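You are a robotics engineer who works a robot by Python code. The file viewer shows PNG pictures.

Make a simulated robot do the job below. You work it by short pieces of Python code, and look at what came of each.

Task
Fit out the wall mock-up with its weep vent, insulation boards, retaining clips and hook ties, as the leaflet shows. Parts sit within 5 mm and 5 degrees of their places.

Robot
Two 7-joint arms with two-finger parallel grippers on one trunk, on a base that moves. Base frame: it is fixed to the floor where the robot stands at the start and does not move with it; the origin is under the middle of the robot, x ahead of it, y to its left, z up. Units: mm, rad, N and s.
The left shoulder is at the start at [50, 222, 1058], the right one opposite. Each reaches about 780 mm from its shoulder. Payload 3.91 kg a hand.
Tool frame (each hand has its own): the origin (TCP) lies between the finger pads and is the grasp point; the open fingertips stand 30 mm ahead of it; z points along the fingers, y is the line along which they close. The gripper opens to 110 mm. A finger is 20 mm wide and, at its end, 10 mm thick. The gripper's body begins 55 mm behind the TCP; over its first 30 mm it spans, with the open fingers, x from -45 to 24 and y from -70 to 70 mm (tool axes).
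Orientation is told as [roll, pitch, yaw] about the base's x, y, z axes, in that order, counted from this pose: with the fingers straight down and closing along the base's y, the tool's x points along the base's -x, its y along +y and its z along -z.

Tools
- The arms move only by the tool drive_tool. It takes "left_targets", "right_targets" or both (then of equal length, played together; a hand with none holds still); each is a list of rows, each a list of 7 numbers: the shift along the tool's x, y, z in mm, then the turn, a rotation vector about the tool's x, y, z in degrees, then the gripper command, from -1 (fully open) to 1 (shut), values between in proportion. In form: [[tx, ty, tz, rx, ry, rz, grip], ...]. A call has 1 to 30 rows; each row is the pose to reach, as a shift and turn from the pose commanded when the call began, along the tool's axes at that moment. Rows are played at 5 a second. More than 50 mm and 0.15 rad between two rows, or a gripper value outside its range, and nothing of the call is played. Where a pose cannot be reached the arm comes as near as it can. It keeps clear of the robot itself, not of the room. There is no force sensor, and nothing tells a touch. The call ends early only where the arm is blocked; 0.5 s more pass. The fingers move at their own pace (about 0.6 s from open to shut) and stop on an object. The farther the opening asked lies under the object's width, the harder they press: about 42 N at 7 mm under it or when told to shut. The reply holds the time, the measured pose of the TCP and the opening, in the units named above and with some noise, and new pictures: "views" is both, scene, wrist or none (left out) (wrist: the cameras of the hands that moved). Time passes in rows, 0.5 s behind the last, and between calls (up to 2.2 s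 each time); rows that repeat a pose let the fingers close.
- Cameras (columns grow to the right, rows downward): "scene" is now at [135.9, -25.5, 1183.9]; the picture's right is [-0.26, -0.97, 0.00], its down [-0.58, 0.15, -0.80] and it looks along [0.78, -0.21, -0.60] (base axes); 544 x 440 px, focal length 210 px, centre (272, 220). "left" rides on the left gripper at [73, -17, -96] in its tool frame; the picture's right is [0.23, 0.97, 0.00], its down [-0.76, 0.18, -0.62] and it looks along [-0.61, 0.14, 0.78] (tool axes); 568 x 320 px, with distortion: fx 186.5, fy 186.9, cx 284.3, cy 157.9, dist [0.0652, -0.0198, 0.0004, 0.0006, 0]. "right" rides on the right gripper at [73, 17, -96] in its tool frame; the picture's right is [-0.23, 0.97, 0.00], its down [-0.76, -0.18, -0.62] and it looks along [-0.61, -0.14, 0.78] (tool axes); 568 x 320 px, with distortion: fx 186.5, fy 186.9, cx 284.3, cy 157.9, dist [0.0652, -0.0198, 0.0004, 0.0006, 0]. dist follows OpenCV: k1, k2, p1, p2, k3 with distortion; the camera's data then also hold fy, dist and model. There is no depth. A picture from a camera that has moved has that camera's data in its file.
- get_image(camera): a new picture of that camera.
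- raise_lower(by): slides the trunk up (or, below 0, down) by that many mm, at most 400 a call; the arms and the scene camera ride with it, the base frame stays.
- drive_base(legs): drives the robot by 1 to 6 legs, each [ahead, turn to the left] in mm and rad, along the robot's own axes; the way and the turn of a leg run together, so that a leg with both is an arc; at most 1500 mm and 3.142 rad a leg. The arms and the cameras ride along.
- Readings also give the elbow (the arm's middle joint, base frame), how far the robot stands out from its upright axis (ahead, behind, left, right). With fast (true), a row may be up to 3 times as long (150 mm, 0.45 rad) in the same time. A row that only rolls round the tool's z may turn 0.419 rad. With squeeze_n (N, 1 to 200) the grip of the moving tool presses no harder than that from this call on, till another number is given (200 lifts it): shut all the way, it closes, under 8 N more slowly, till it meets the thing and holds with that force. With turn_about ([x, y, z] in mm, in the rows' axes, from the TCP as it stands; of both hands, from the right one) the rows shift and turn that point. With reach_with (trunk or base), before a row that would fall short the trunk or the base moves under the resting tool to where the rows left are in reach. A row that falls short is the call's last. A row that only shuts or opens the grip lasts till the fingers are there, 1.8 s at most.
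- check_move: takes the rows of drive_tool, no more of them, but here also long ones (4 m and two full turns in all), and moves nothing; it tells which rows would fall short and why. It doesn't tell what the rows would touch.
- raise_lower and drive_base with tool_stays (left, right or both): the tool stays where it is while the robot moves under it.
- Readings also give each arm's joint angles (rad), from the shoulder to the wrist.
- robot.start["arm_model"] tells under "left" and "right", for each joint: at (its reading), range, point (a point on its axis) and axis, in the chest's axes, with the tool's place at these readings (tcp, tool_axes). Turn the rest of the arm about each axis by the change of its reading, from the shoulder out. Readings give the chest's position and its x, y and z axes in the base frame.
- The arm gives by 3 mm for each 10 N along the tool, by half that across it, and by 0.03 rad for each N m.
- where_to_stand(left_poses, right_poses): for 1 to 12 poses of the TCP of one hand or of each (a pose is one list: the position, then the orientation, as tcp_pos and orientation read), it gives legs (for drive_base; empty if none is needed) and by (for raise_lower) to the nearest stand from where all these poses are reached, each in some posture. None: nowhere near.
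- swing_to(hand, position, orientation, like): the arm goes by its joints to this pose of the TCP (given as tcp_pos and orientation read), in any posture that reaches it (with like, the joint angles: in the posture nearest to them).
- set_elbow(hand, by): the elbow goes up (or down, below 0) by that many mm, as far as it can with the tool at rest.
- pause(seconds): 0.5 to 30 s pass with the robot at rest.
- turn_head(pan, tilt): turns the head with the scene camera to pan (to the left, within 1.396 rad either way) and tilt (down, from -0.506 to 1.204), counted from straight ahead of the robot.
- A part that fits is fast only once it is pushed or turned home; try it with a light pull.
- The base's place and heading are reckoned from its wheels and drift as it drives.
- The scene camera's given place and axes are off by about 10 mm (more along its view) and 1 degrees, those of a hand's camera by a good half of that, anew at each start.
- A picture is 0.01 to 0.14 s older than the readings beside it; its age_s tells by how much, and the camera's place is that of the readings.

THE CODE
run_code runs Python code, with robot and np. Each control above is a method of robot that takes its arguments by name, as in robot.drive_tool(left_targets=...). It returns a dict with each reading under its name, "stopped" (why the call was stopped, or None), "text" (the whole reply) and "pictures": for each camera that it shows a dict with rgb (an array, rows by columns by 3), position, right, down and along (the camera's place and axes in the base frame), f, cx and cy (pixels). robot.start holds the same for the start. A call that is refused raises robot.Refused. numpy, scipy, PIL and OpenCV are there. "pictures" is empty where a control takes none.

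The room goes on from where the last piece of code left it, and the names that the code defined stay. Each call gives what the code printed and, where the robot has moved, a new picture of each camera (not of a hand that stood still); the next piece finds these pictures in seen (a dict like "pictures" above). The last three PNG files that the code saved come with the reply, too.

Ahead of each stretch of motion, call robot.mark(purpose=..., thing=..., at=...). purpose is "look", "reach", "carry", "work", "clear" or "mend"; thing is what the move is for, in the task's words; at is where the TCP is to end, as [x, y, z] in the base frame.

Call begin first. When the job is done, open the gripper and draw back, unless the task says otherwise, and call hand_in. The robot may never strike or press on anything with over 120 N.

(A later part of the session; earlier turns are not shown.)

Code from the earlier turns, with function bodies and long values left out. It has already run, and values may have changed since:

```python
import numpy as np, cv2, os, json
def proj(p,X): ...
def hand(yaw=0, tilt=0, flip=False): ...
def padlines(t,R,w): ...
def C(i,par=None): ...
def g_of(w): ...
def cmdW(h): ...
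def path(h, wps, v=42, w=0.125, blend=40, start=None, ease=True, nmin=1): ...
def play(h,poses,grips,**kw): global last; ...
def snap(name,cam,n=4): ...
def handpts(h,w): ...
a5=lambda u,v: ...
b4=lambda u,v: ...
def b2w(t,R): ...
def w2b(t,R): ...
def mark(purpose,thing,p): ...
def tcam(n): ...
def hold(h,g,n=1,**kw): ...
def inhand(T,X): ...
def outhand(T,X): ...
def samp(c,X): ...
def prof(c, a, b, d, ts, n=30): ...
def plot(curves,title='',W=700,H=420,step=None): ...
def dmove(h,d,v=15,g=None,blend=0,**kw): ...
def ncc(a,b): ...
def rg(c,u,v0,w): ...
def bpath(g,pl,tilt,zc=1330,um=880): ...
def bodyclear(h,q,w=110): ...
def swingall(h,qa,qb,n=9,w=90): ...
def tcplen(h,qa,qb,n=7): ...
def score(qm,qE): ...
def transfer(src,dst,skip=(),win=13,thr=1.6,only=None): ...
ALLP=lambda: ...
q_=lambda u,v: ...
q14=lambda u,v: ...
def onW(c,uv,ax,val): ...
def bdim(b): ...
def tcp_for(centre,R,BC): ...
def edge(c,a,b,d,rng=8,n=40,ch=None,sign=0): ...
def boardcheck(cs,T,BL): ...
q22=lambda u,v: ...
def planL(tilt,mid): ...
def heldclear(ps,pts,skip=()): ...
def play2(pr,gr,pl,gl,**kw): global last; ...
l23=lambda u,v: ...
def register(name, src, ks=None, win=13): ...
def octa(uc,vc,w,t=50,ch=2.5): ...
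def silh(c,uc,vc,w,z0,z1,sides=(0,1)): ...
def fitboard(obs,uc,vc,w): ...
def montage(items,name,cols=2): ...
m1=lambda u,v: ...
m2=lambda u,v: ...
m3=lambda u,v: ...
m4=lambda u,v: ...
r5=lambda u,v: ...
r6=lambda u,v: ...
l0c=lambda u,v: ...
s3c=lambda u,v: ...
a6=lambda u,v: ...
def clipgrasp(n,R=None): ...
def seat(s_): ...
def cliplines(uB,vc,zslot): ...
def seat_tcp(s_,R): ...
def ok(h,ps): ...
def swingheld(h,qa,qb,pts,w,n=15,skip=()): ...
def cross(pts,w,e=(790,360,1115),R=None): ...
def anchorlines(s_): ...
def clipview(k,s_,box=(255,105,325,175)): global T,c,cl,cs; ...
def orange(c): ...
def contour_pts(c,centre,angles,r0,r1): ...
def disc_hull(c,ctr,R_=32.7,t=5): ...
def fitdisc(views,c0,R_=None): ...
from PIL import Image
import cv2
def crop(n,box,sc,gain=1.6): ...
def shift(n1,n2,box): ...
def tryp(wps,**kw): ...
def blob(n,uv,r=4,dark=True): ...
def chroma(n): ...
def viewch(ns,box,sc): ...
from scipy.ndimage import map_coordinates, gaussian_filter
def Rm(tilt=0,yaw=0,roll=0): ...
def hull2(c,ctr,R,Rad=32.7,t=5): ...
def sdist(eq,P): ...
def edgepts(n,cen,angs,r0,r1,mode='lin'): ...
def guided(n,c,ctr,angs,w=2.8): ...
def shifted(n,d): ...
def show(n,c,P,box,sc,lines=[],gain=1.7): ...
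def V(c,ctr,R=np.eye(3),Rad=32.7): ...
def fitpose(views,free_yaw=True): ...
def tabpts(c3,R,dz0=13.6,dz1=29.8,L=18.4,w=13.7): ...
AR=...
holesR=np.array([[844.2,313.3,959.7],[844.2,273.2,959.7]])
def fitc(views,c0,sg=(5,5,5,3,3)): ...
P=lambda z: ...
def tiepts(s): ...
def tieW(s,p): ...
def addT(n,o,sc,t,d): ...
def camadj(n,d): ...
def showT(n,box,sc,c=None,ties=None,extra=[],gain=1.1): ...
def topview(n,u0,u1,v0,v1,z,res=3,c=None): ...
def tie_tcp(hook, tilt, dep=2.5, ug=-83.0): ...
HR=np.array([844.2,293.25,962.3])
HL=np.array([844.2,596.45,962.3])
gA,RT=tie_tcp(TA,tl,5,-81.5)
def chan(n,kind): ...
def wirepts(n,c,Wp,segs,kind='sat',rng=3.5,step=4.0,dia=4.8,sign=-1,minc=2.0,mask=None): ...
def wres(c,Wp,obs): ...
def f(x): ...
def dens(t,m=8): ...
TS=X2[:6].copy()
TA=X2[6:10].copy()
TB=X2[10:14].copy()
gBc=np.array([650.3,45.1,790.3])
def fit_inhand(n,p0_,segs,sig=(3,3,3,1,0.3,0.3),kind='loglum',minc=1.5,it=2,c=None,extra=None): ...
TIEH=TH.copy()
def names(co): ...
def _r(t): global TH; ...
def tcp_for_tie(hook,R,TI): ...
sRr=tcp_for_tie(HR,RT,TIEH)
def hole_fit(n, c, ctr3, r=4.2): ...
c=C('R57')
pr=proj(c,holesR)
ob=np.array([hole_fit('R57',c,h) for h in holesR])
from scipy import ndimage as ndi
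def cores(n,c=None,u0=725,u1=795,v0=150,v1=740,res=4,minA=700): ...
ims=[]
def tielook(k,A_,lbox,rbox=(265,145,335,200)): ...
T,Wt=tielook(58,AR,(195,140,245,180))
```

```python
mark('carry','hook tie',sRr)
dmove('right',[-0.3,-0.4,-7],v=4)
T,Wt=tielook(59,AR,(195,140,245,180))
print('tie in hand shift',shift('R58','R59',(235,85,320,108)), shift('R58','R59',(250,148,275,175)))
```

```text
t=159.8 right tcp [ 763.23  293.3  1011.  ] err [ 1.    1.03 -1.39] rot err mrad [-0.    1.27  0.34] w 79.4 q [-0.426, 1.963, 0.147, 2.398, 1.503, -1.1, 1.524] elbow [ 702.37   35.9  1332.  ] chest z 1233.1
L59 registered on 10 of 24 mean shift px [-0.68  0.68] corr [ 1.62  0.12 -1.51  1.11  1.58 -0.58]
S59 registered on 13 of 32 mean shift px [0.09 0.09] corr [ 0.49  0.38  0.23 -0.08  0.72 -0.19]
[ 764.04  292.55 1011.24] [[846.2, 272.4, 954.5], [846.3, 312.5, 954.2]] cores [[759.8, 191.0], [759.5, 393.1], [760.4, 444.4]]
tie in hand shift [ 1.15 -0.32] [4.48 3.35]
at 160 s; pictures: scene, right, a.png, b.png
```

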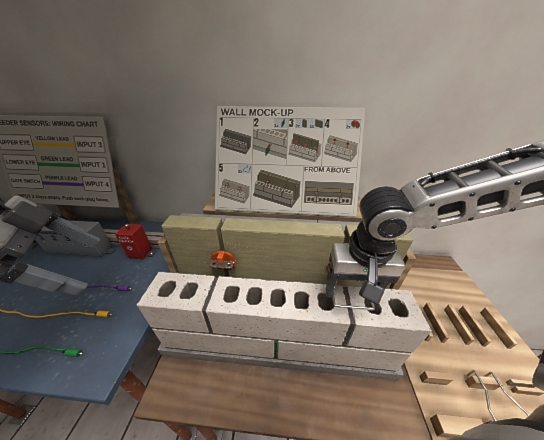

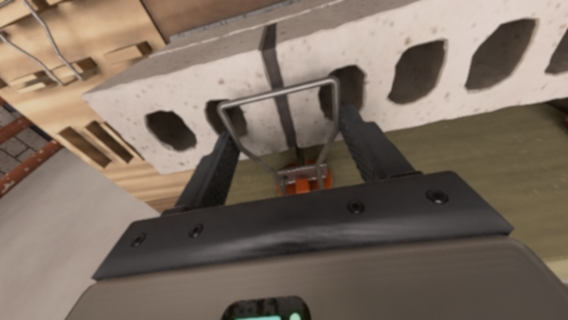

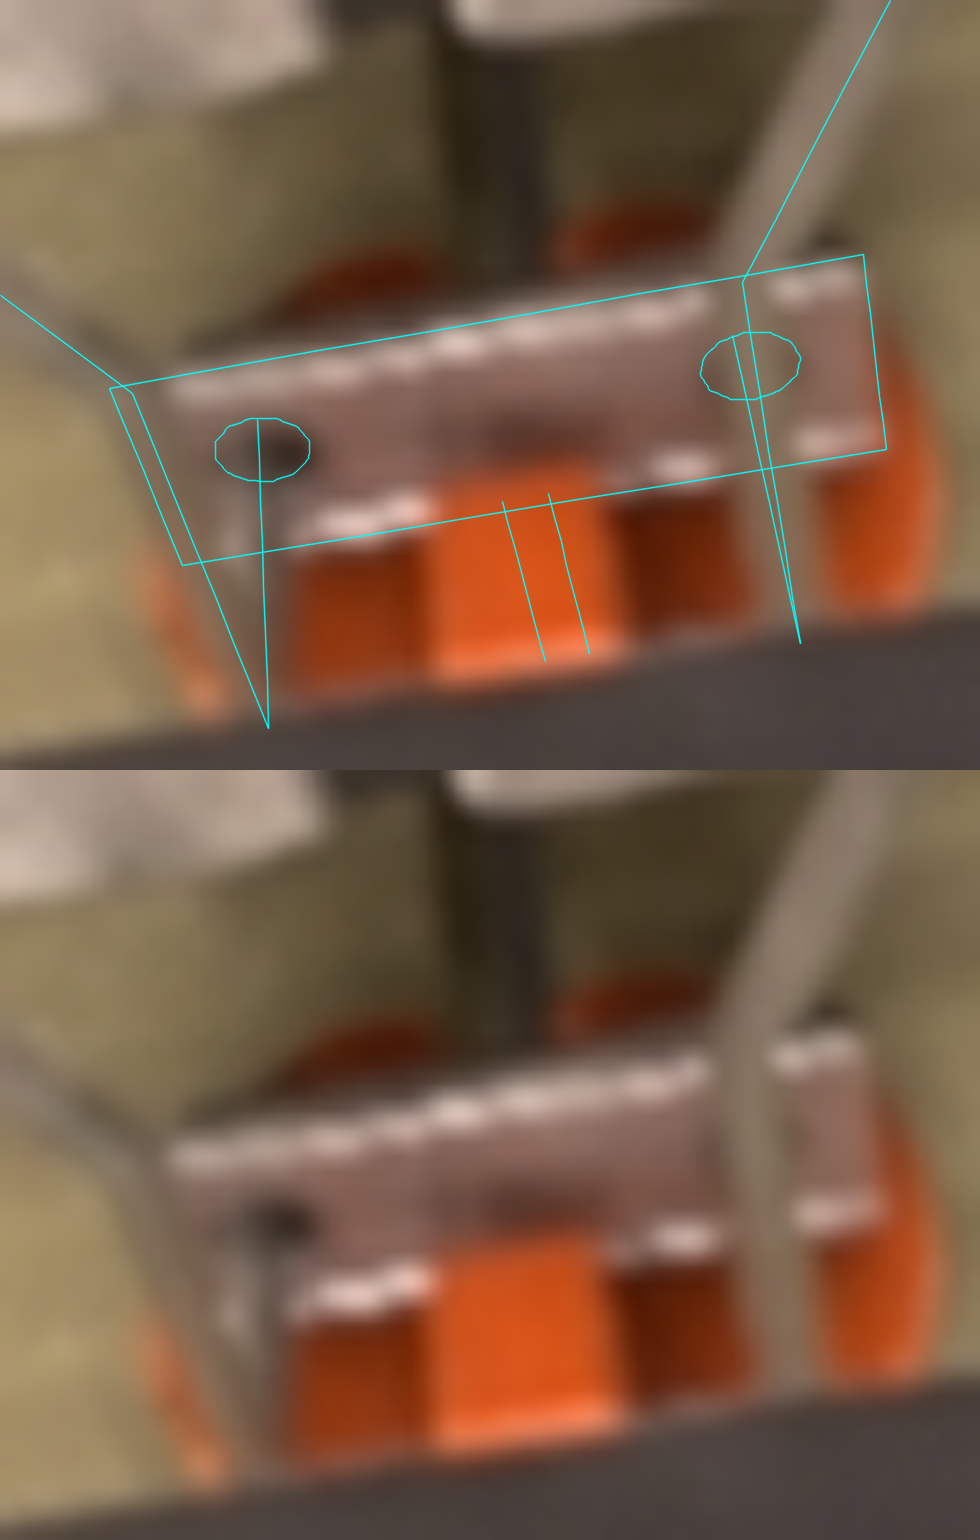

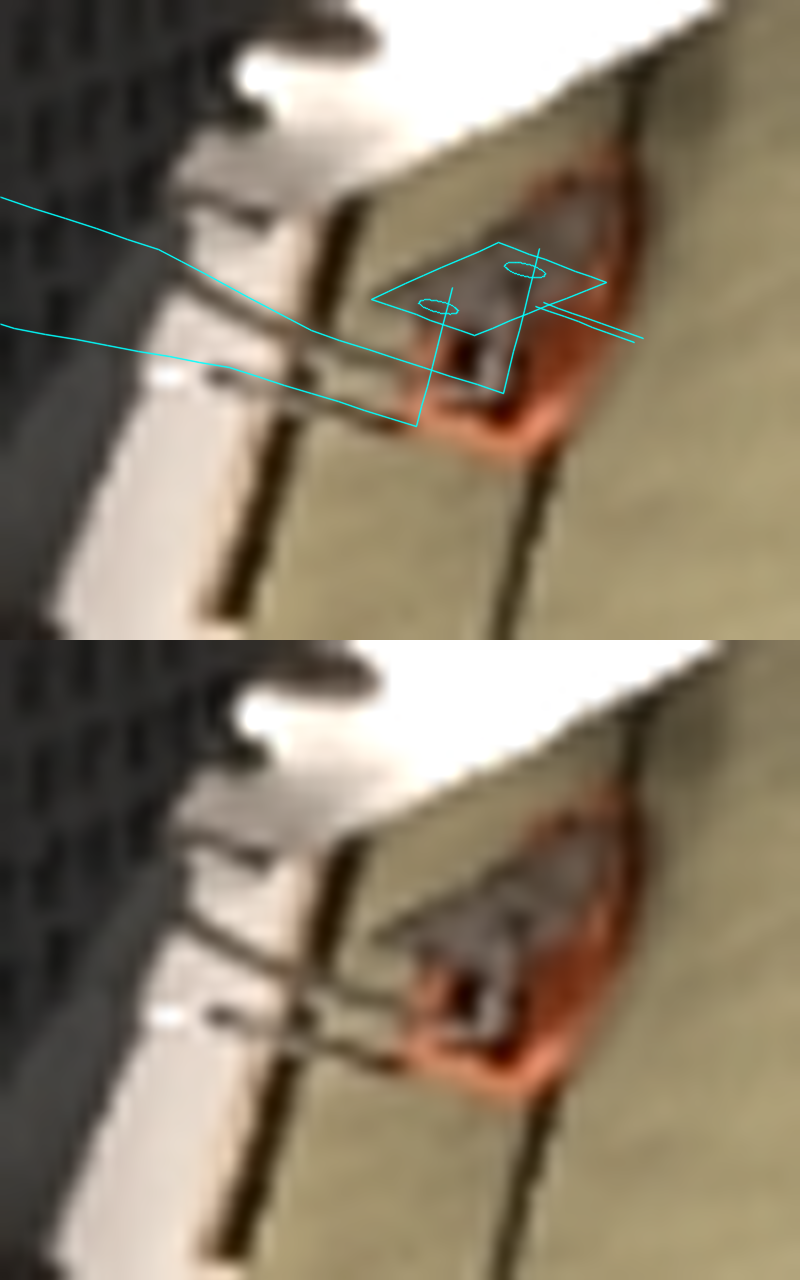

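```python
p0,_=cmdW('right'); print(p0)
mark('carry','hook tie',sRr)
P=lambda z: np.array([p0[0]-0.5,p0[1]+0.8,z])
play('right',[(P(z),RT) for z in (1006,999,993,989,987.5)],[1]*5)
T,Wt=tielook(60,AR,(195,135,245,175),(255,145,345,200))
print(Wt.round(1))
Image.fromarray(showT('R60',(170,50,400,210),6,ties=[Wt],gain=1.1)).save('c.png')
```

```text
[ 762.23  292.28 1012.39]
t=161.5 right tcp [761.31 293.14 987.6 ] err [-0.42  0.06  0.1 ] rot err mrad [ 0.   -0.73  0.34] w 79.4 q [-0.555, 1.984, 0.171, 2.386, 1.412, -1.031, 1.581] elbow [ 713.87   50.19 1325.5 ] chest z 1233.1
L60 registered on 10 of 24 mean shift px [-0.65  0.58] corr [ 1.74  0.22 -1.35  0.97  1.57 -1.07]
S60 registered on 13 of 32 mean shift px [0.14 0.09] corr [ 0.61  0.59 -0.08  0.01  0.73 -0.46]
[762.96 294.29 988.09] [[845.2, 274.2, 931.4], [845.2, 314.3, 931.1]] cores [[760.1, 190.8], [759.7, 394.1]]
[[845.2 274.2 931.4]
 [845.5 274.4 962.2]
 [806.5 274.5 962.7]
 [771.1 256.5 963.2]
 [733.9 256.6 963.6]
 [733.9 332.6 963.1]
 [771.2 332.6 962.7]
 [806.6 314.5 962.4]
 [845.6 314.5 962. ]
 [845.2 314.3 931.1]]
at 162 s; pictures: scene, right, a.png, b.png, c.png
```

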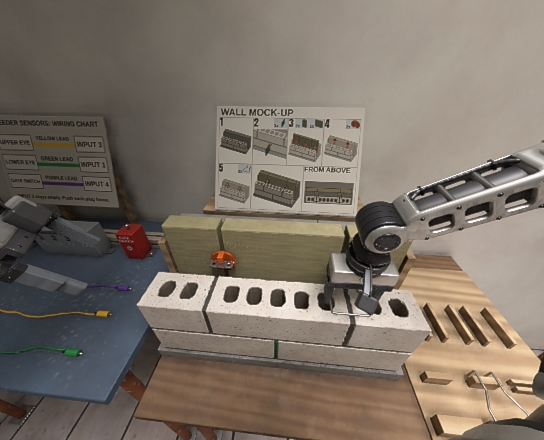

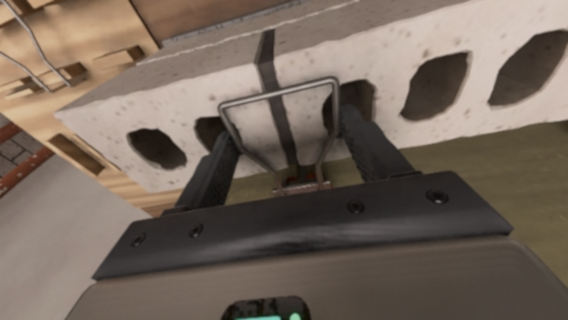

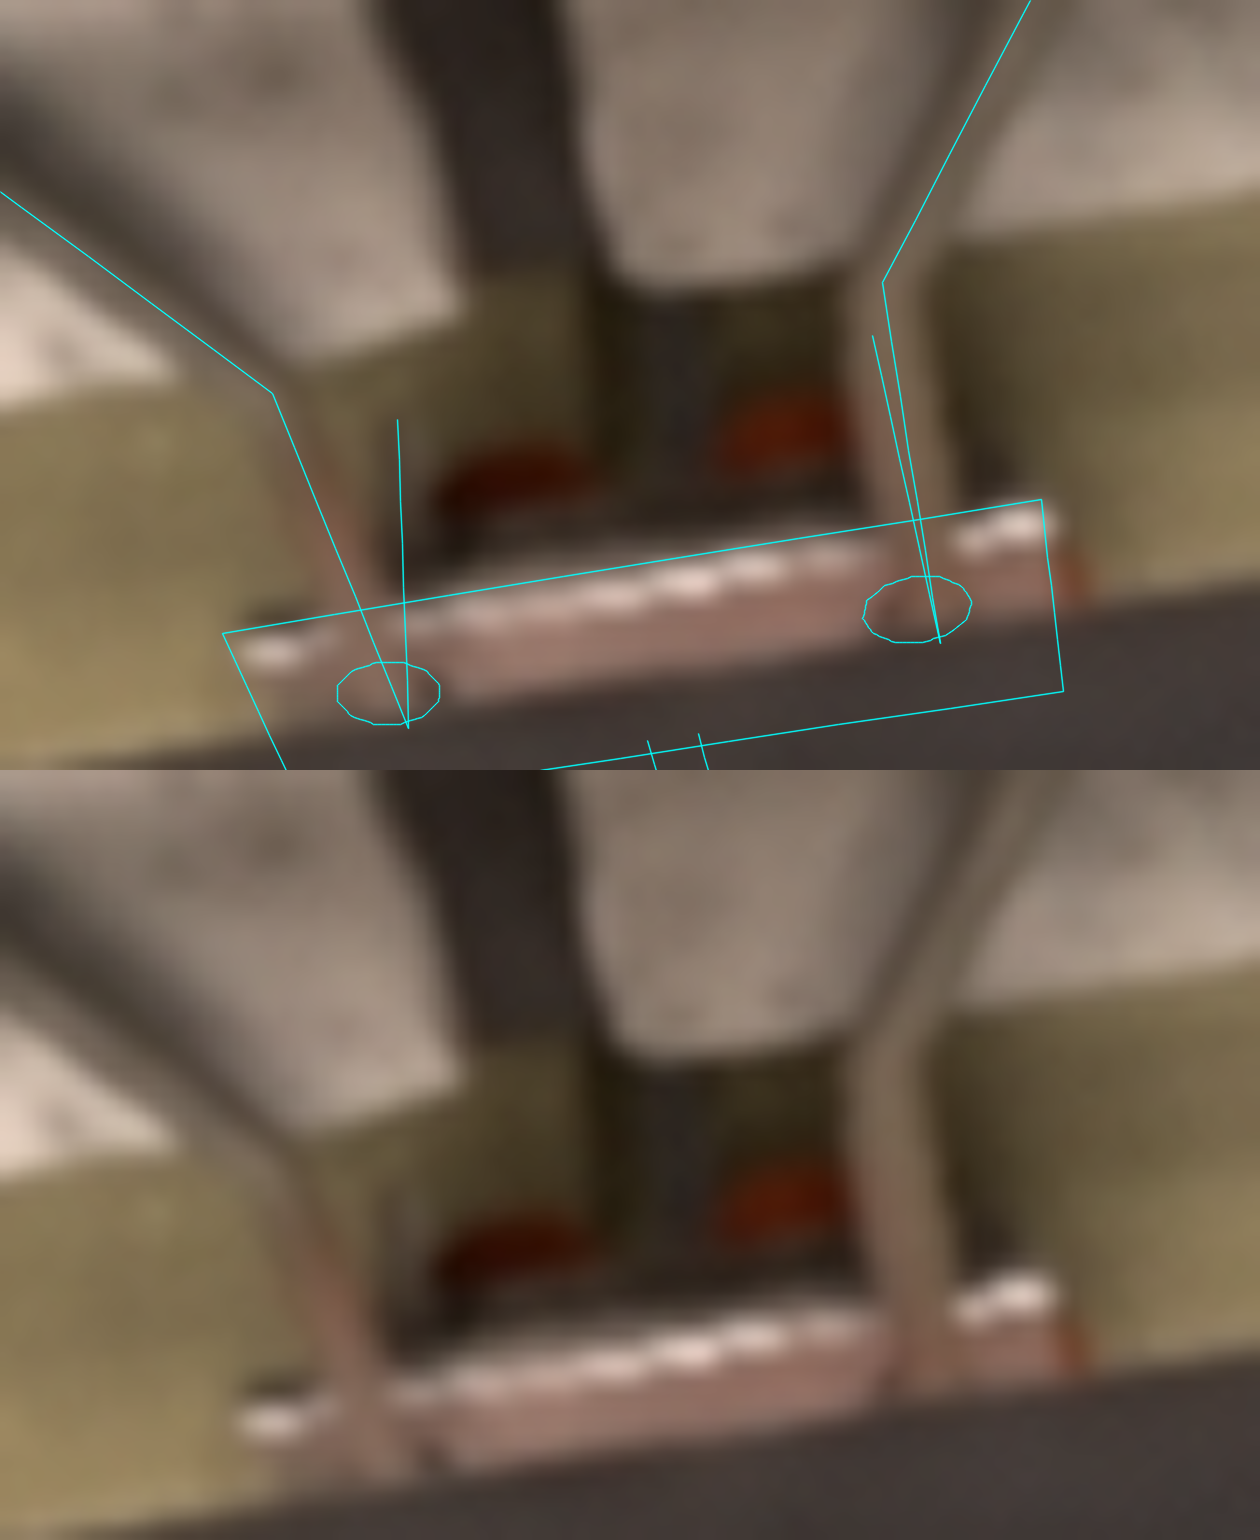

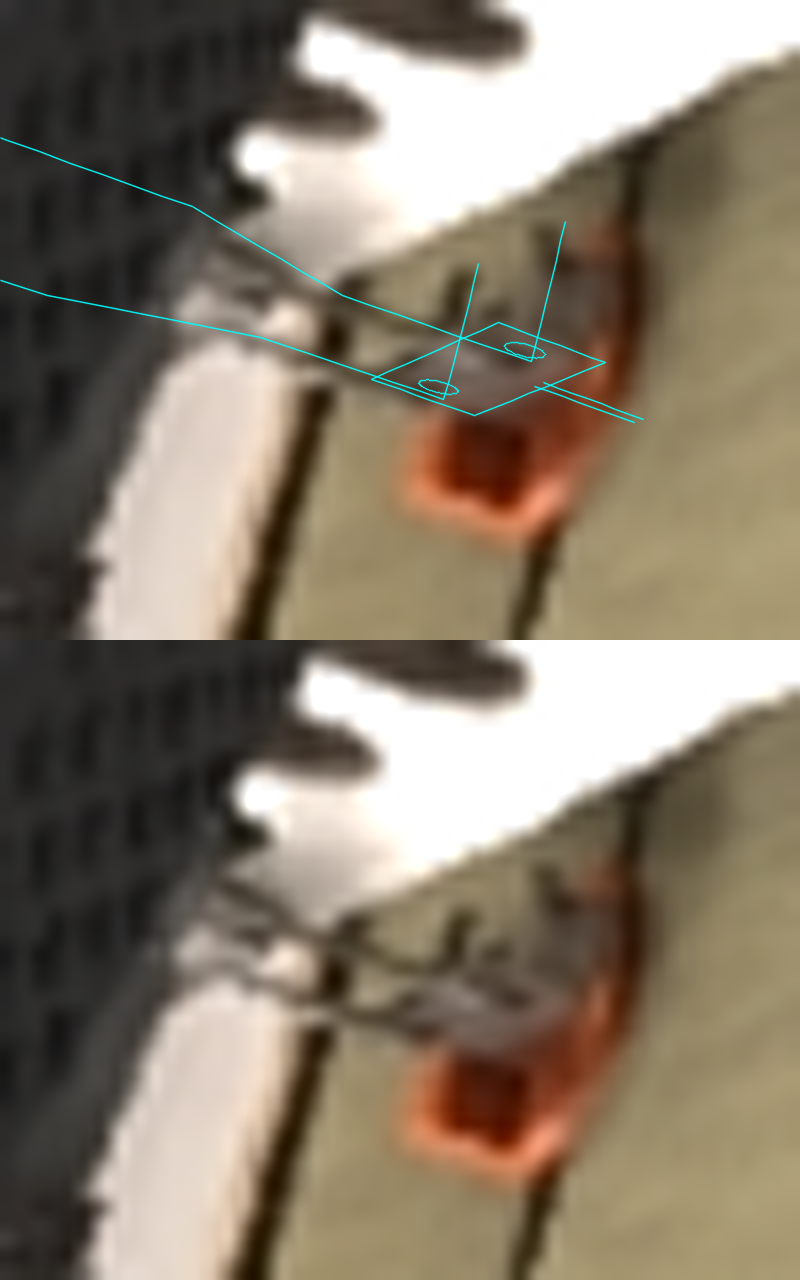

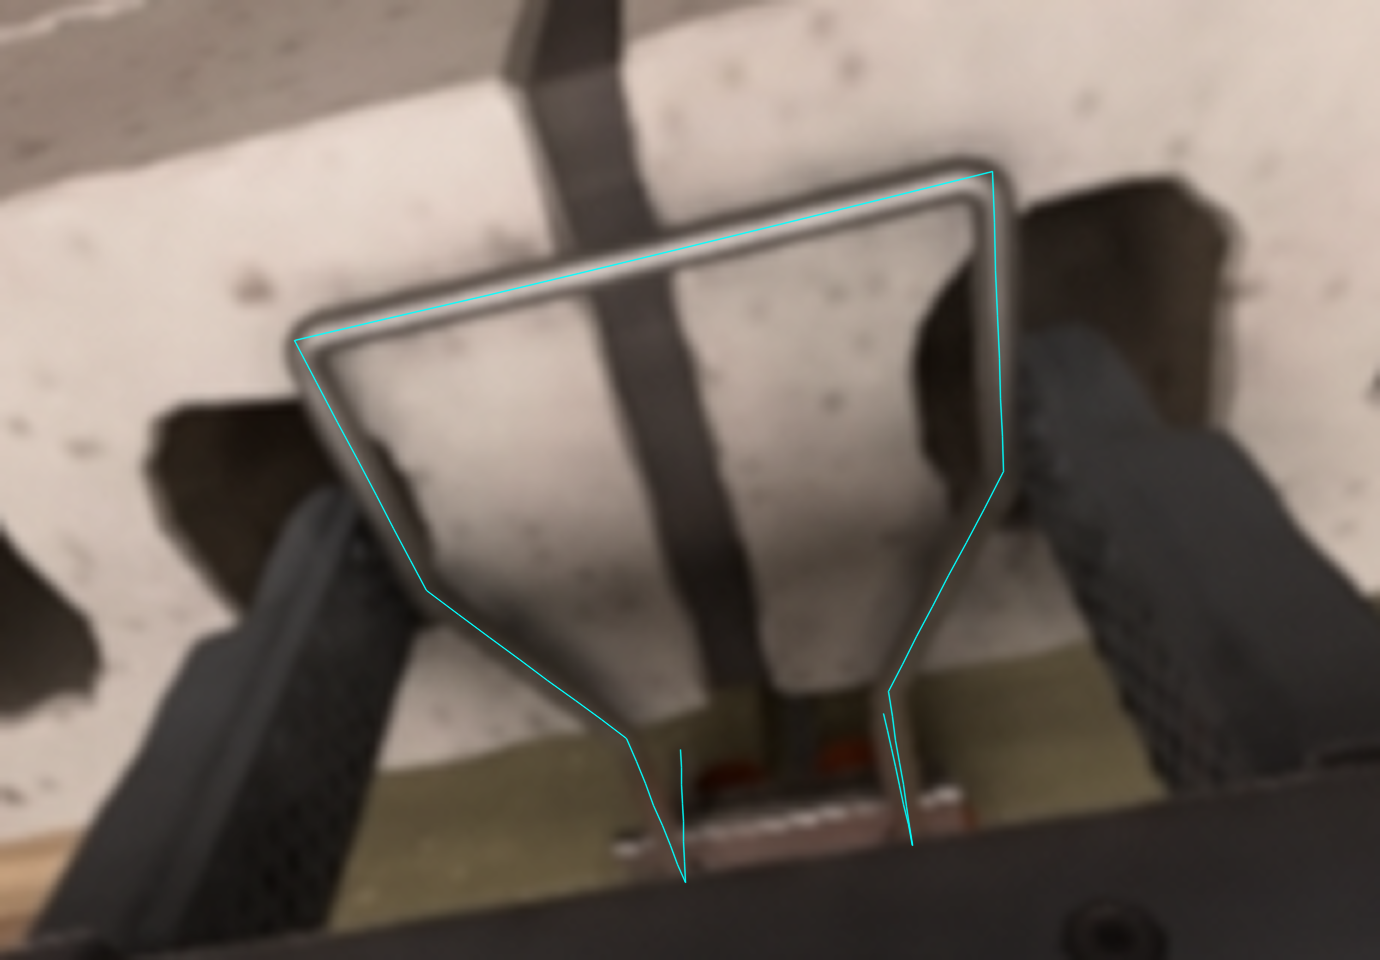

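```python
mark('work','hook tie',P(987))
play('right',[(P(984.5),RT)],[1])
mark('clear','hook tie',P(1030))
g92=g_of(92)
play('right',[(P(987),RT),(P(987.5),RT),(P(988),RT),(P(996),RT),(P(1012),RT),(P(1030),RT)],[1,g92,g92,g92,g92,g92])
snap('R61','right'); snap('L61','left'); snap('S61','scene'); register('L61','L23'); register('S61','S16')
print(tcam('R61')[0],cores('R61')[0][:,:2].round(1).tolist())
Wn=tieW(TS,np.r_[HR,0])
Image.fromarray(showT('R61',(190,50,390,200),7,ties=[Wn],extra=AR,gain=1.2)).save('a.png')
Image.fromarray(crop('R61',(190,50,390,200),7,1.2)).save('b.png')
Image.fromarray(np.vstack([showT('L61',(195,135,245,175),16,ties=[Wn],extra=AR,gain=1.2),crop('L61',(195,135,245,175),16,1.2)])).save('c.png')
```

```text
t=161.9 right tcp [761.33 293.04 987.4 ] err [-0.4  -0.04  2.9 ] rot err mrad [ 2.99 -2.73  1.6 ] w 79.4 q [-0.553, 1.979, 0.166, 2.386, 1.408, -1.028, 1.578] elbow [ 715.     46.86 1327.  ] chest z 1232.2
t=164.2 right tcp [ 762.52  292.82 1031.3 ] err [ 0.79 -0.26  1.3 ] rot err mrad [ 2.99 -2.73  1.6 ] w 91.1 q [-0.332, 1.957, 0.138, 2.409, 1.569, -1.148, 1.494] elbow [ 697.6    31.42 1333.8 ] chest z 1233.0
L61 registered on 11 of 24 mean shift px [-0.68  0.62] corr [ 1.63  0.3  -1.24  1.3   1.51 -1.01]
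S61 registered on 13 of 32 mean shift px [0.08 0.13] corr [ 0.45  0.29  0.16 -0.04  0.41 -0.01]
[ 763.03  294.14 1031.79] [[759.6, 190.7], [759.1, 394.2], [760.1, 445.6]]
at 164 s; pictures: scene, right, a.png, b.png, c.png
```

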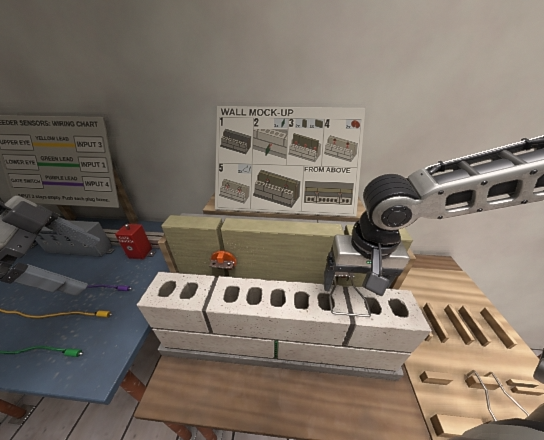

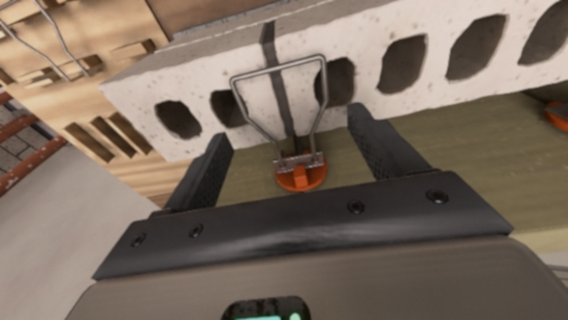

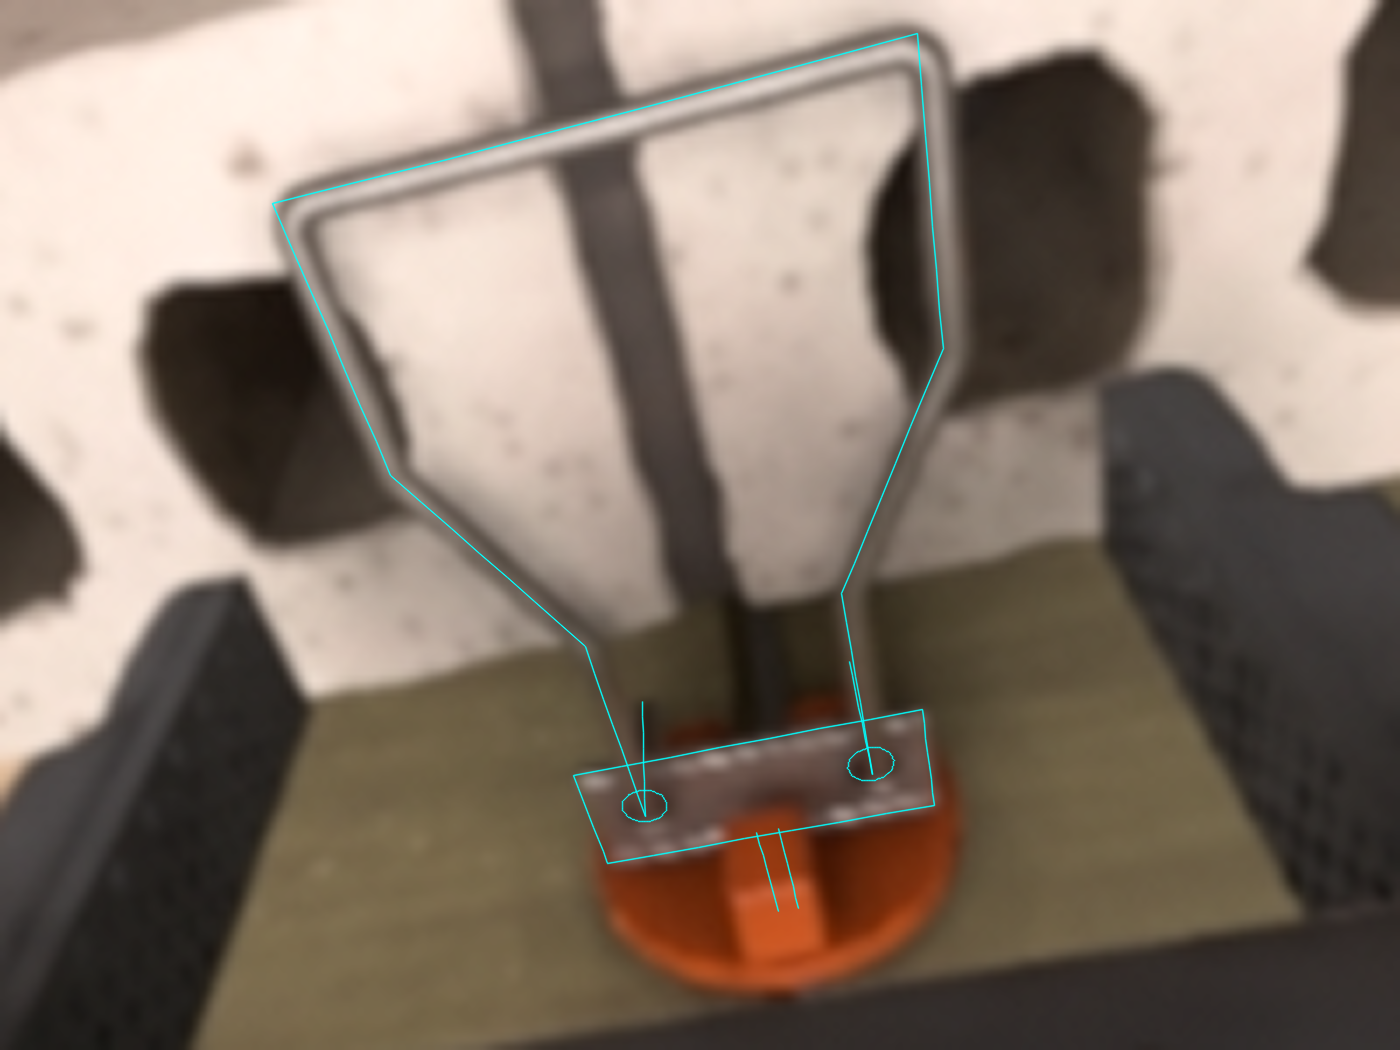

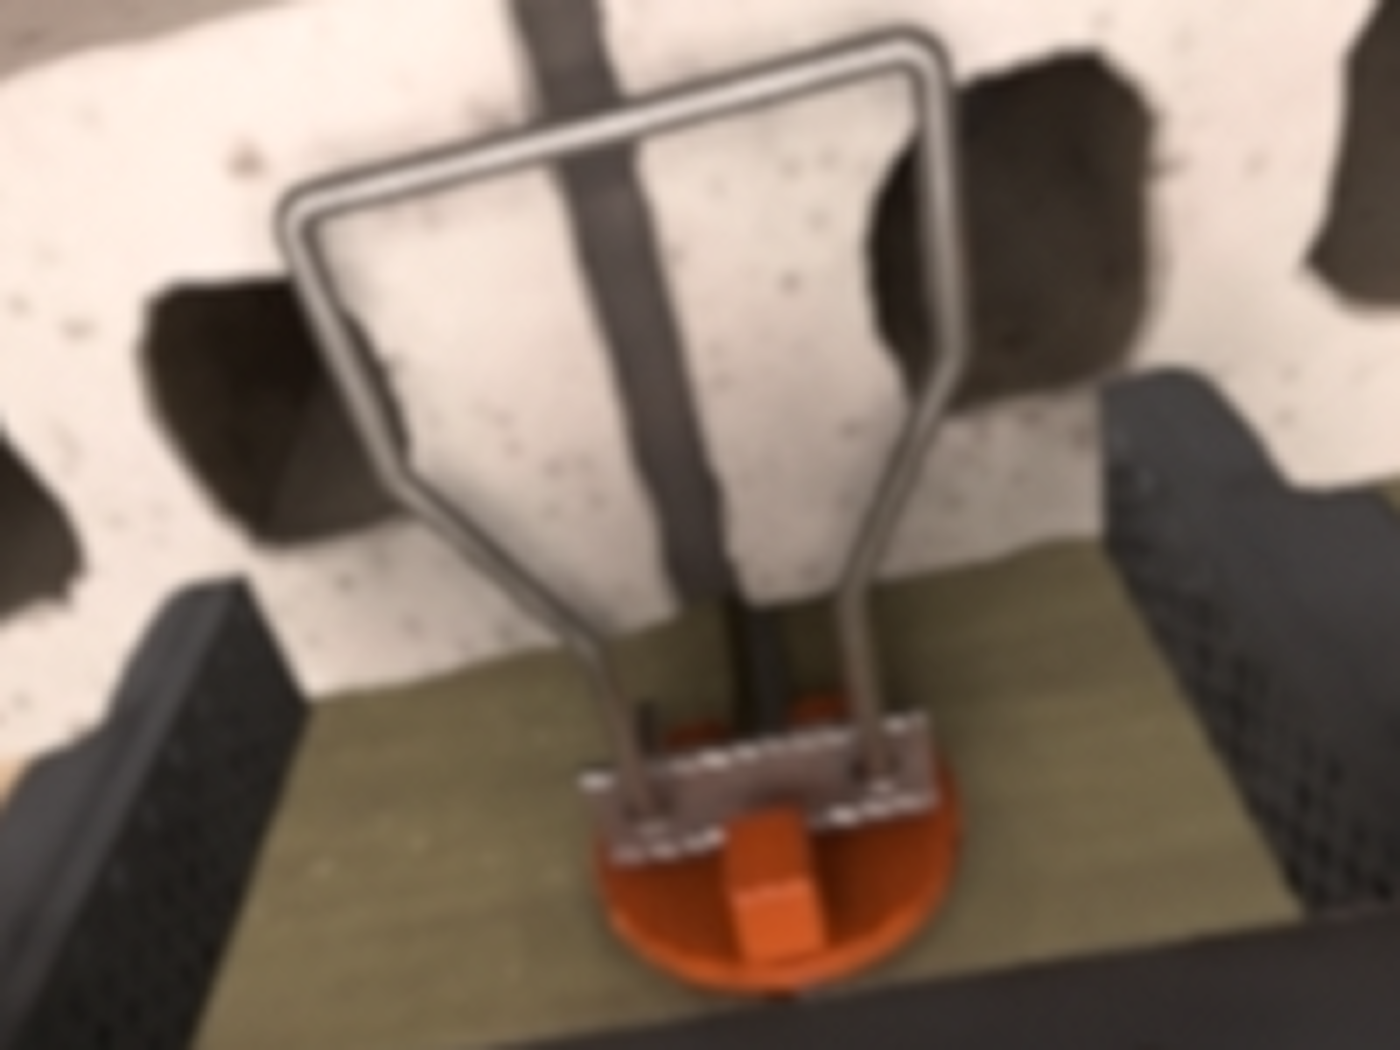

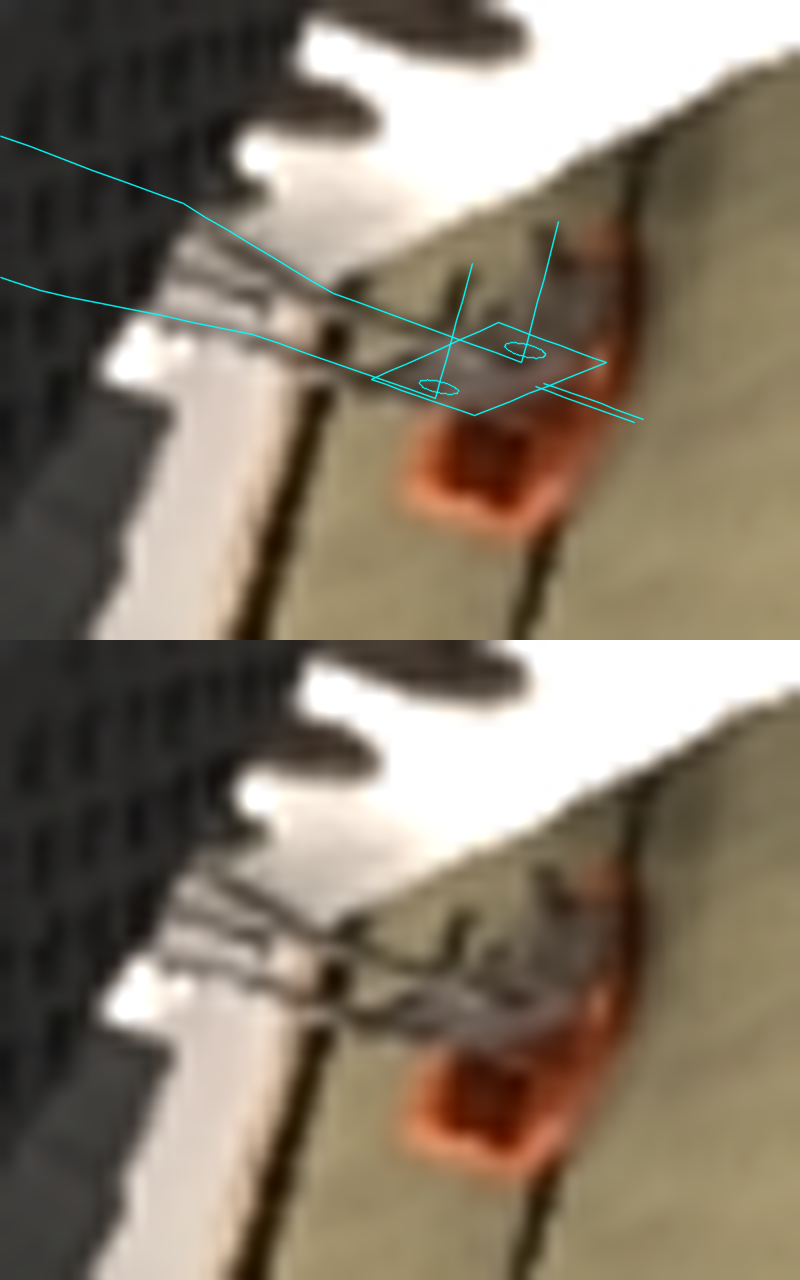

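```python
gAc=gBc+[0,-1.1,0]+[TA[0]-TB[0],TA[1]-TB[1],0]; preA=gAc+[0,0,42]; print(gAc)
sLr=tcp_for_tie(HL,RT,TIEH); hovL=sLr+[-1,0,48]
gw=g_of(98)
outs=[[(752,190,1045),(700,10,1005),(655,-60,900)],[(760,190,1045),(720,10,1000),(660,-60,900)],[(750,180,1045),(690,-10,980)]]
backs=[[(660,-55,900),(725,70,1042),(762,220,1056),(762,420,1056)],[(670,-45,920),(740,70,1042),(770,220,1060),(770,420,1060)],[(690,-20,960),(750,100,1050),(775,250,1060),(770,450,1056)]]
for i,o_ in enumerate(outs):
    w=[(np.array(p,float),RT) for p in o_]+[(preA,RT),(gAc,RT)]
    print(i,ok('right',w))
    for j,b_ in enumerate(backs):
        w2=w+[(gAc+[0,0,50],RT)]+[(np.array(p,float),RT) for p in b_]+[(hovL,RT),(sLr,RT)]
        print('   ',j,ok('right',w2))
```

```text
[650.39 -66.31 790.3 ]
0 (True, '')
    0 (False, 'short: row 11, 12 (row 11: joint 1, 2 at its end (1 is at the shoulder); short by 90.0 mm and 0.0 rad; another posture of the arm reaches th')
    1 (False, 'short: row 11, 12 (row 11: joint 1, 2 at its end (1 is at the shoulder); short by 89.0 mm and 0.0 rad; another posture of the arm reaches th')
    2 (False, 'short: row 11, 12 (row 11: joint 1, 2 at its end (1 is at the shoulder); short by 89.0 mm and 0.0 rad; another posture of the arm reaches th')
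1 (True, '')
    0 (False, 'short: row 11, 12 (row 11: joint 1, 2 at its end (1 is at the shoulder); short by 90.0 mm and 0.0 rad; another posture of the arm reaches th')
    1 (False, 'short: row 11, 12 (row 11: joint 1, 2 at its end (1 is at the shoulder); short by 89.0 mm and 0.0 rad; another posture of the arm reaches th')
    2 (False, 'short: row 11, 12 (row 11: joint 1, 2 at its end (1 is at the shoulder); short by 89.0 mm and 0.0 rad; another posture of the arm reaches th')
2 (True, '')
    0 (False, 'short: row 10, 11 (row 10: joint 1, 2 at its end (1 is at the shoulder); short by 90.0 mm and 0.0 rad; another posture of the arm reaches th')
    1 (False, 'short: row 10, 11 (row 10: joint 1, 2 at its end (1 is at the shoulder); short by 89.0 mm and 0.0 rad; another posture of the arm reaches th')
    2 (False, 'short: row 10, 11 (row 10: joint 1, 2 at its end (1 is at the shoulder); short by 89.0 mm and 0.0 rad; another posture of the arm reaches th')
at 164 s; pictures: scene
```

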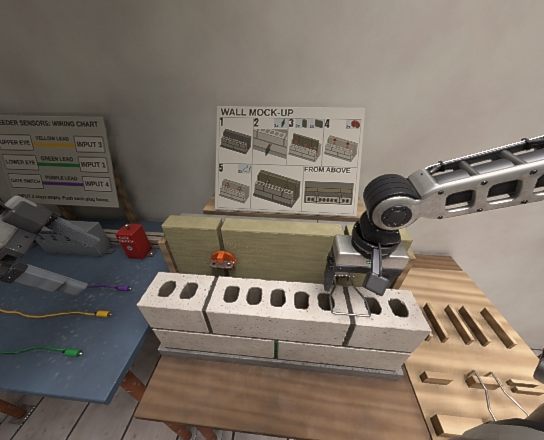

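```python
import time
rng_=np.random.RandomState(1); good=[]; t0=time.time(); N=0
while time.time()-t0<50 and len(good)<8:
    o_=[((rng_.uniform(740,790),rng_.uniform(150,210),1045),hand(0,rng_.uniform(-5,8))),((rng_.uniform(660,760),rng_.uniform(-80,30),rng_.uniform(960,1020)),hand(rng_.uniform(-15,15),rng_.uniform(-5,12)))]
    b_=[((rng_.uniform(655,720),rng_.uniform(-70,-20),rng_.uniform(900,980)),hand(rng_.uniform(-10,10),rng_.uniform(-5,10))),((rng_.uniform(700,770),rng_.uniform(40,100),rng_.uniform(1050,1100)),hand(rng_.uniform(-25,25),rng_.uniform(-10,8))),((rng_.uniform(740,770),rng_.uniform(250,330),rng_.uniform(1060,1130)),hand(rng_.uniform(-25,25),rng_.uniform(-10,5))),((760,480,1060),RT)]
    w=[(np.array(p,float),R) for p,R in o_]+[(preA,RT),(gAc,RT),(gAc+[0,0,50],RT)]+[(np.array(p,float),R) for p,R in b_]+[(hovL,RT),(sLr,RT)]
    N+=1
    if ok('right',w)[0]: good.append(w)
print(N,len(good))
def yt(R): 
    z=R[:,2]; y=R[:,1]; return round(float(np.degrees(np.arctan2(-y[0],y[1])))),round(float(np.degrees(np.arccos(-z[2]))*np.sign(z[0])))
for w in good: print([(p.round().astype(int).tolist(),yt(R)) for p,R in w[:2]+w[5:8]])
```

```text
29 8
[([762, 185, 1045], (0, 0)), ([684, 19, 994], (-15, 5)), ([676, -44, 971], (-3, 9)), ([744, 41, 1096], (10, 8)), ([745, 261, 1125], (10, -9))]
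[([778, 195, 1045], (0, 7)), ([731, -66, 961], (-14, -5)), ([671, -27, 943], (1, 8)), ([709, 57, 1079], (23, 0)), ([741, 314, 1076], (15, -4))]
[([753, 198, 1045], (0, -2)), ([724, -22, 1015], (-7, -4)), ([703, -31, 973], (9, -5)), ([716, 77, 1097], (23, 0)), ([767, 301, 1087], (-1, -1))]
[([763, 183, 1045], (0, 5)), ([689, -26, 996], (-15, 5)), ([683, -30, 925], (8, 4)), ([713, 87, 1081], (-22, -2)), ([760, 323, 1060], (24, -4))]
[([752, 156, 1045], (0, 2)), ([708, -63, 997], (1, 6)), ([664, -32, 918], (0, 7)), ([702, 59, 1094], (17, 0)), ([766, 326, 1118], (18, -9))]
[([766, 158, 1045], (0, 0)), ([663, -62, 1005], (-14, 1)), ([711, -35, 955], (-6, 2)), ([741, 99, 1060], (-13, -5)), ([763, 287, 1064], (0, -7))]
[([742, 196, 1045], (0, -3)), ([722, -79, 992], (-15, 11)), ([714, -30, 973], (-7, -3)), ([713, 77, 1095], (24, 3)), ([762, 323, 1088], (-13, -7))]
[([765, 158, 1045], (0, -2)), ([668, -24, 976], (-4, -3)), ([706, -65, 979], (-6, 4)), ([703, 87, 1059], (1, 3)), ([744, 294, 1075], (13, 1))]
at 164 s; pictures: scene
```

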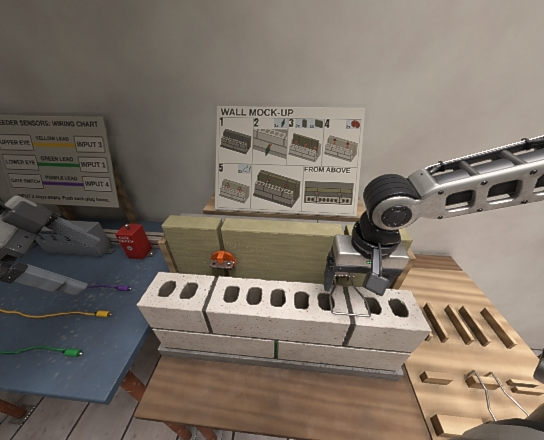

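```python
import itertools
for o_ in [[(752,185,1045),(690,-20,990)],[(752,185,1045),(720,-40,990)]]:
  for b1,b2,b3 in itertools.product([(665,-45,930),(700,-45,960)],[(690,70,1065),(705,80,1090)],[(745,290,1075),(762,300,1065)]):
    w=[(np.array(p,float),RT) for p in o_]+[(preA,RT),(gAc,RT),(gAc+[0,0,50],RT)]+[(np.array(p,float),RT) for p in (b1,b2,b3,(760,480,1060))]+[(hovL,RT),(sLr,RT)]
    r_=ok('right',w); print(o_[1],b1,b2,b3,r_[0],r_[1][:60])
```

```text
(690, -20, 990) (665, -45, 930) (690, 70, 1065) (745, 290, 1075) False fall short: row 8, 9 (row 8: joint 4 at its end (1 is at the
(690, -20, 990) (665, -45, 930) (690, 70, 1065) (762, 300, 1065) False ld fall short: row 8 (row 8: joint 4 at its end (1 is at the
(690, -20, 990) (665, -45, 930) (705, 80, 1090) (745, 290, 1075) False ld fall short: row 8 (row 8: joint 4 at its end (1 is at the
(690, -20, 990) (665, -45, 930) (705, 80, 1090) (762, 300, 1065) True 
(690, -20, 990) (700, -45, 960) (690, 70, 1065) (745, 290, 1075) False fall short: row 8, 9 (row 8: joint 4 at its end (1 is at the
(690, -20, 990) (700, -45, 960) (690, 70, 1065) (762, 300, 1065) False ld fall short: row 8 (row 8: joint 4 at its end (1 is at the
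(690, -20, 990) (700, -45, 960) (705, 80, 1090) (745, 290, 1075) False ld fall short: row 8 (row 8: joint 4 at its end (1 is at the
(690, -20, 990) (700, -45, 960) (705, 80, 1090) (762, 300, 1065) True 
(720, -40, 990) (665, -45, 930) (690, 70, 1065) (745, 290, 1075) False fall short: row 8, 9 (row 8: joint 4 at its end (1 is at the
(720, -40, 990) (665, -45, 930) (690, 70, 1065) (762, 300, 1065) False ld fall short: row 8 (row 8: joint 4 at its end (1 is at the
(720, -40, 990) (665, -45, 930) (705, 80, 1090) (745, 290, 1075) False ld fall short: row 8 (row 8: joint 4 at its end (1 is at the
(720, -40, 990) (665, -45, 930) (705, 80, 1090) (762, 300, 1065) True 
(720, -40, 990) (700, -45, 960) (690, 70, 1065) (745, 290, 1075) False fall short: row 8, 9 (row 8: joint 4 at its end (1 is at the
(720, -40, 990) (700, -45, 960) (690, 70, 1065) (762, 300, 1065) False ld fall short: row 8 (row 8: joint 4 at its end (1 is at the
(720, -40, 990) (700, -45, 960) (705, 80, 1090) (745, 290, 1075) False ld fall short: row 8 (row 8: joint 4 at its end (1 is at the
(720, -40, 990) (700, -45, 960) (705, 80, 1090) (762, 300, 1065) True
at 164 s; pictures: scene
```

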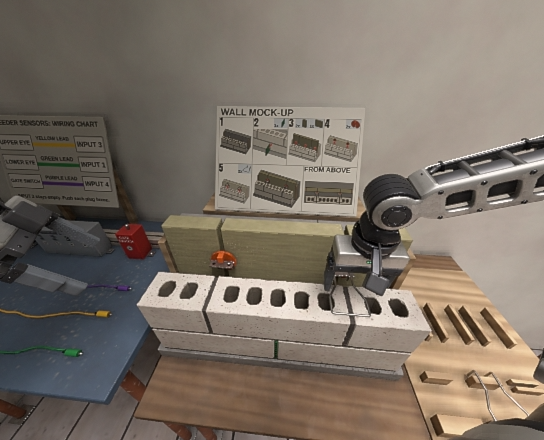

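```python
wps=[((752,185,1045),RT,g_of(94)),((700,-25,990),RT,g_of(96)),(preA+[4,2,50],RT,g_of(96)),(preA,RT,g_of(96))]
ps,gs=path('right',wps)
o=ok('right',ps+[(gAc,RT)]); print(len(ps),o)
hp=handpts('right',96); print(heldclear(ps,hp))
if o[0]:
    mark('reach','hook tie',gAc)
    play('right',ps,gs)
    snap('R62','right'); snap('S62','scene'); snap('L62','left'); register('S62','S16'); register('L62','L23')
    print(tcam('R62')[0])
    pA,ob,rms=fit_inhand('R62',np.r_[TA,0,0],[(1,0.1,0.3),(2,0.3,0.9),3,4,5,(6,0.1,0.7),(7,0.65,0.9)]); print(pA.round(2),len(ob),rms)
    p53,ob,rms=fit_inhand('R53',np.r_[TB,0,0],[(1,0.1,0.3),(2,0.3,0.9),3,4,5,(6,0.1,0.7),(7,0.65,0.9)]); print(p53.round(2),tcam('R53')[0])
    Image.fromarray(showT('R62',(130,20,450,210),4,ties=[tieW(TS,pA)],extra=padlines(gAc,RT,94))).save('a.png')
    Image.fromarray(showT('S62',(310,240,410,330),10,ties=[Wn],extra=AR)).save('b.png')
```

```text
14 (True, '')
[(44, 'brick'), (49, 'brick'), (53, 'brick'), (48, 'brick'), (39, 'brick'), (29, 'brick'), (45, 'brick'), (79, 'brick'), (107, 'brick'), (121, 'brick'), (85, 'clips'), (48, 'clips'), (19, 'clips'), (7, 'clips')]
t=167.6 right tcp [651.74 -66.86 832.7 ] err [ 1.36 -0.55  0.4 ] rot err mrad [ 0.   -2.73  1.34] w 96.7 q [0.911, 2.053, -2.269, 1.819, 1.731, -0.175, 0.063] elbow [ 553.73  -47.37 1300.1 ] chest z 1233.5
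S62 registered on 14 of 32 mean shift px [0.08 0.05] corr [ 0.42  0.82  0.02 -0.42  0.65 -1.11]
L62 registered on 10 of 24 mean shift px [-0.65  0.62] corr [ 1.74  0.42 -1.52  0.4   1.46 -1.39]
[648.96 -65.26 832.17]
[734.33 -64.2  757.05   0.04   4.26  -0.27] 43 0.2779457747733058
[733.67  45.11 763.46   0.15   0.51  -0.05] [652.73  44.6  829.43]
at 168 s; pictures: scene, right, a.png, b.png
```

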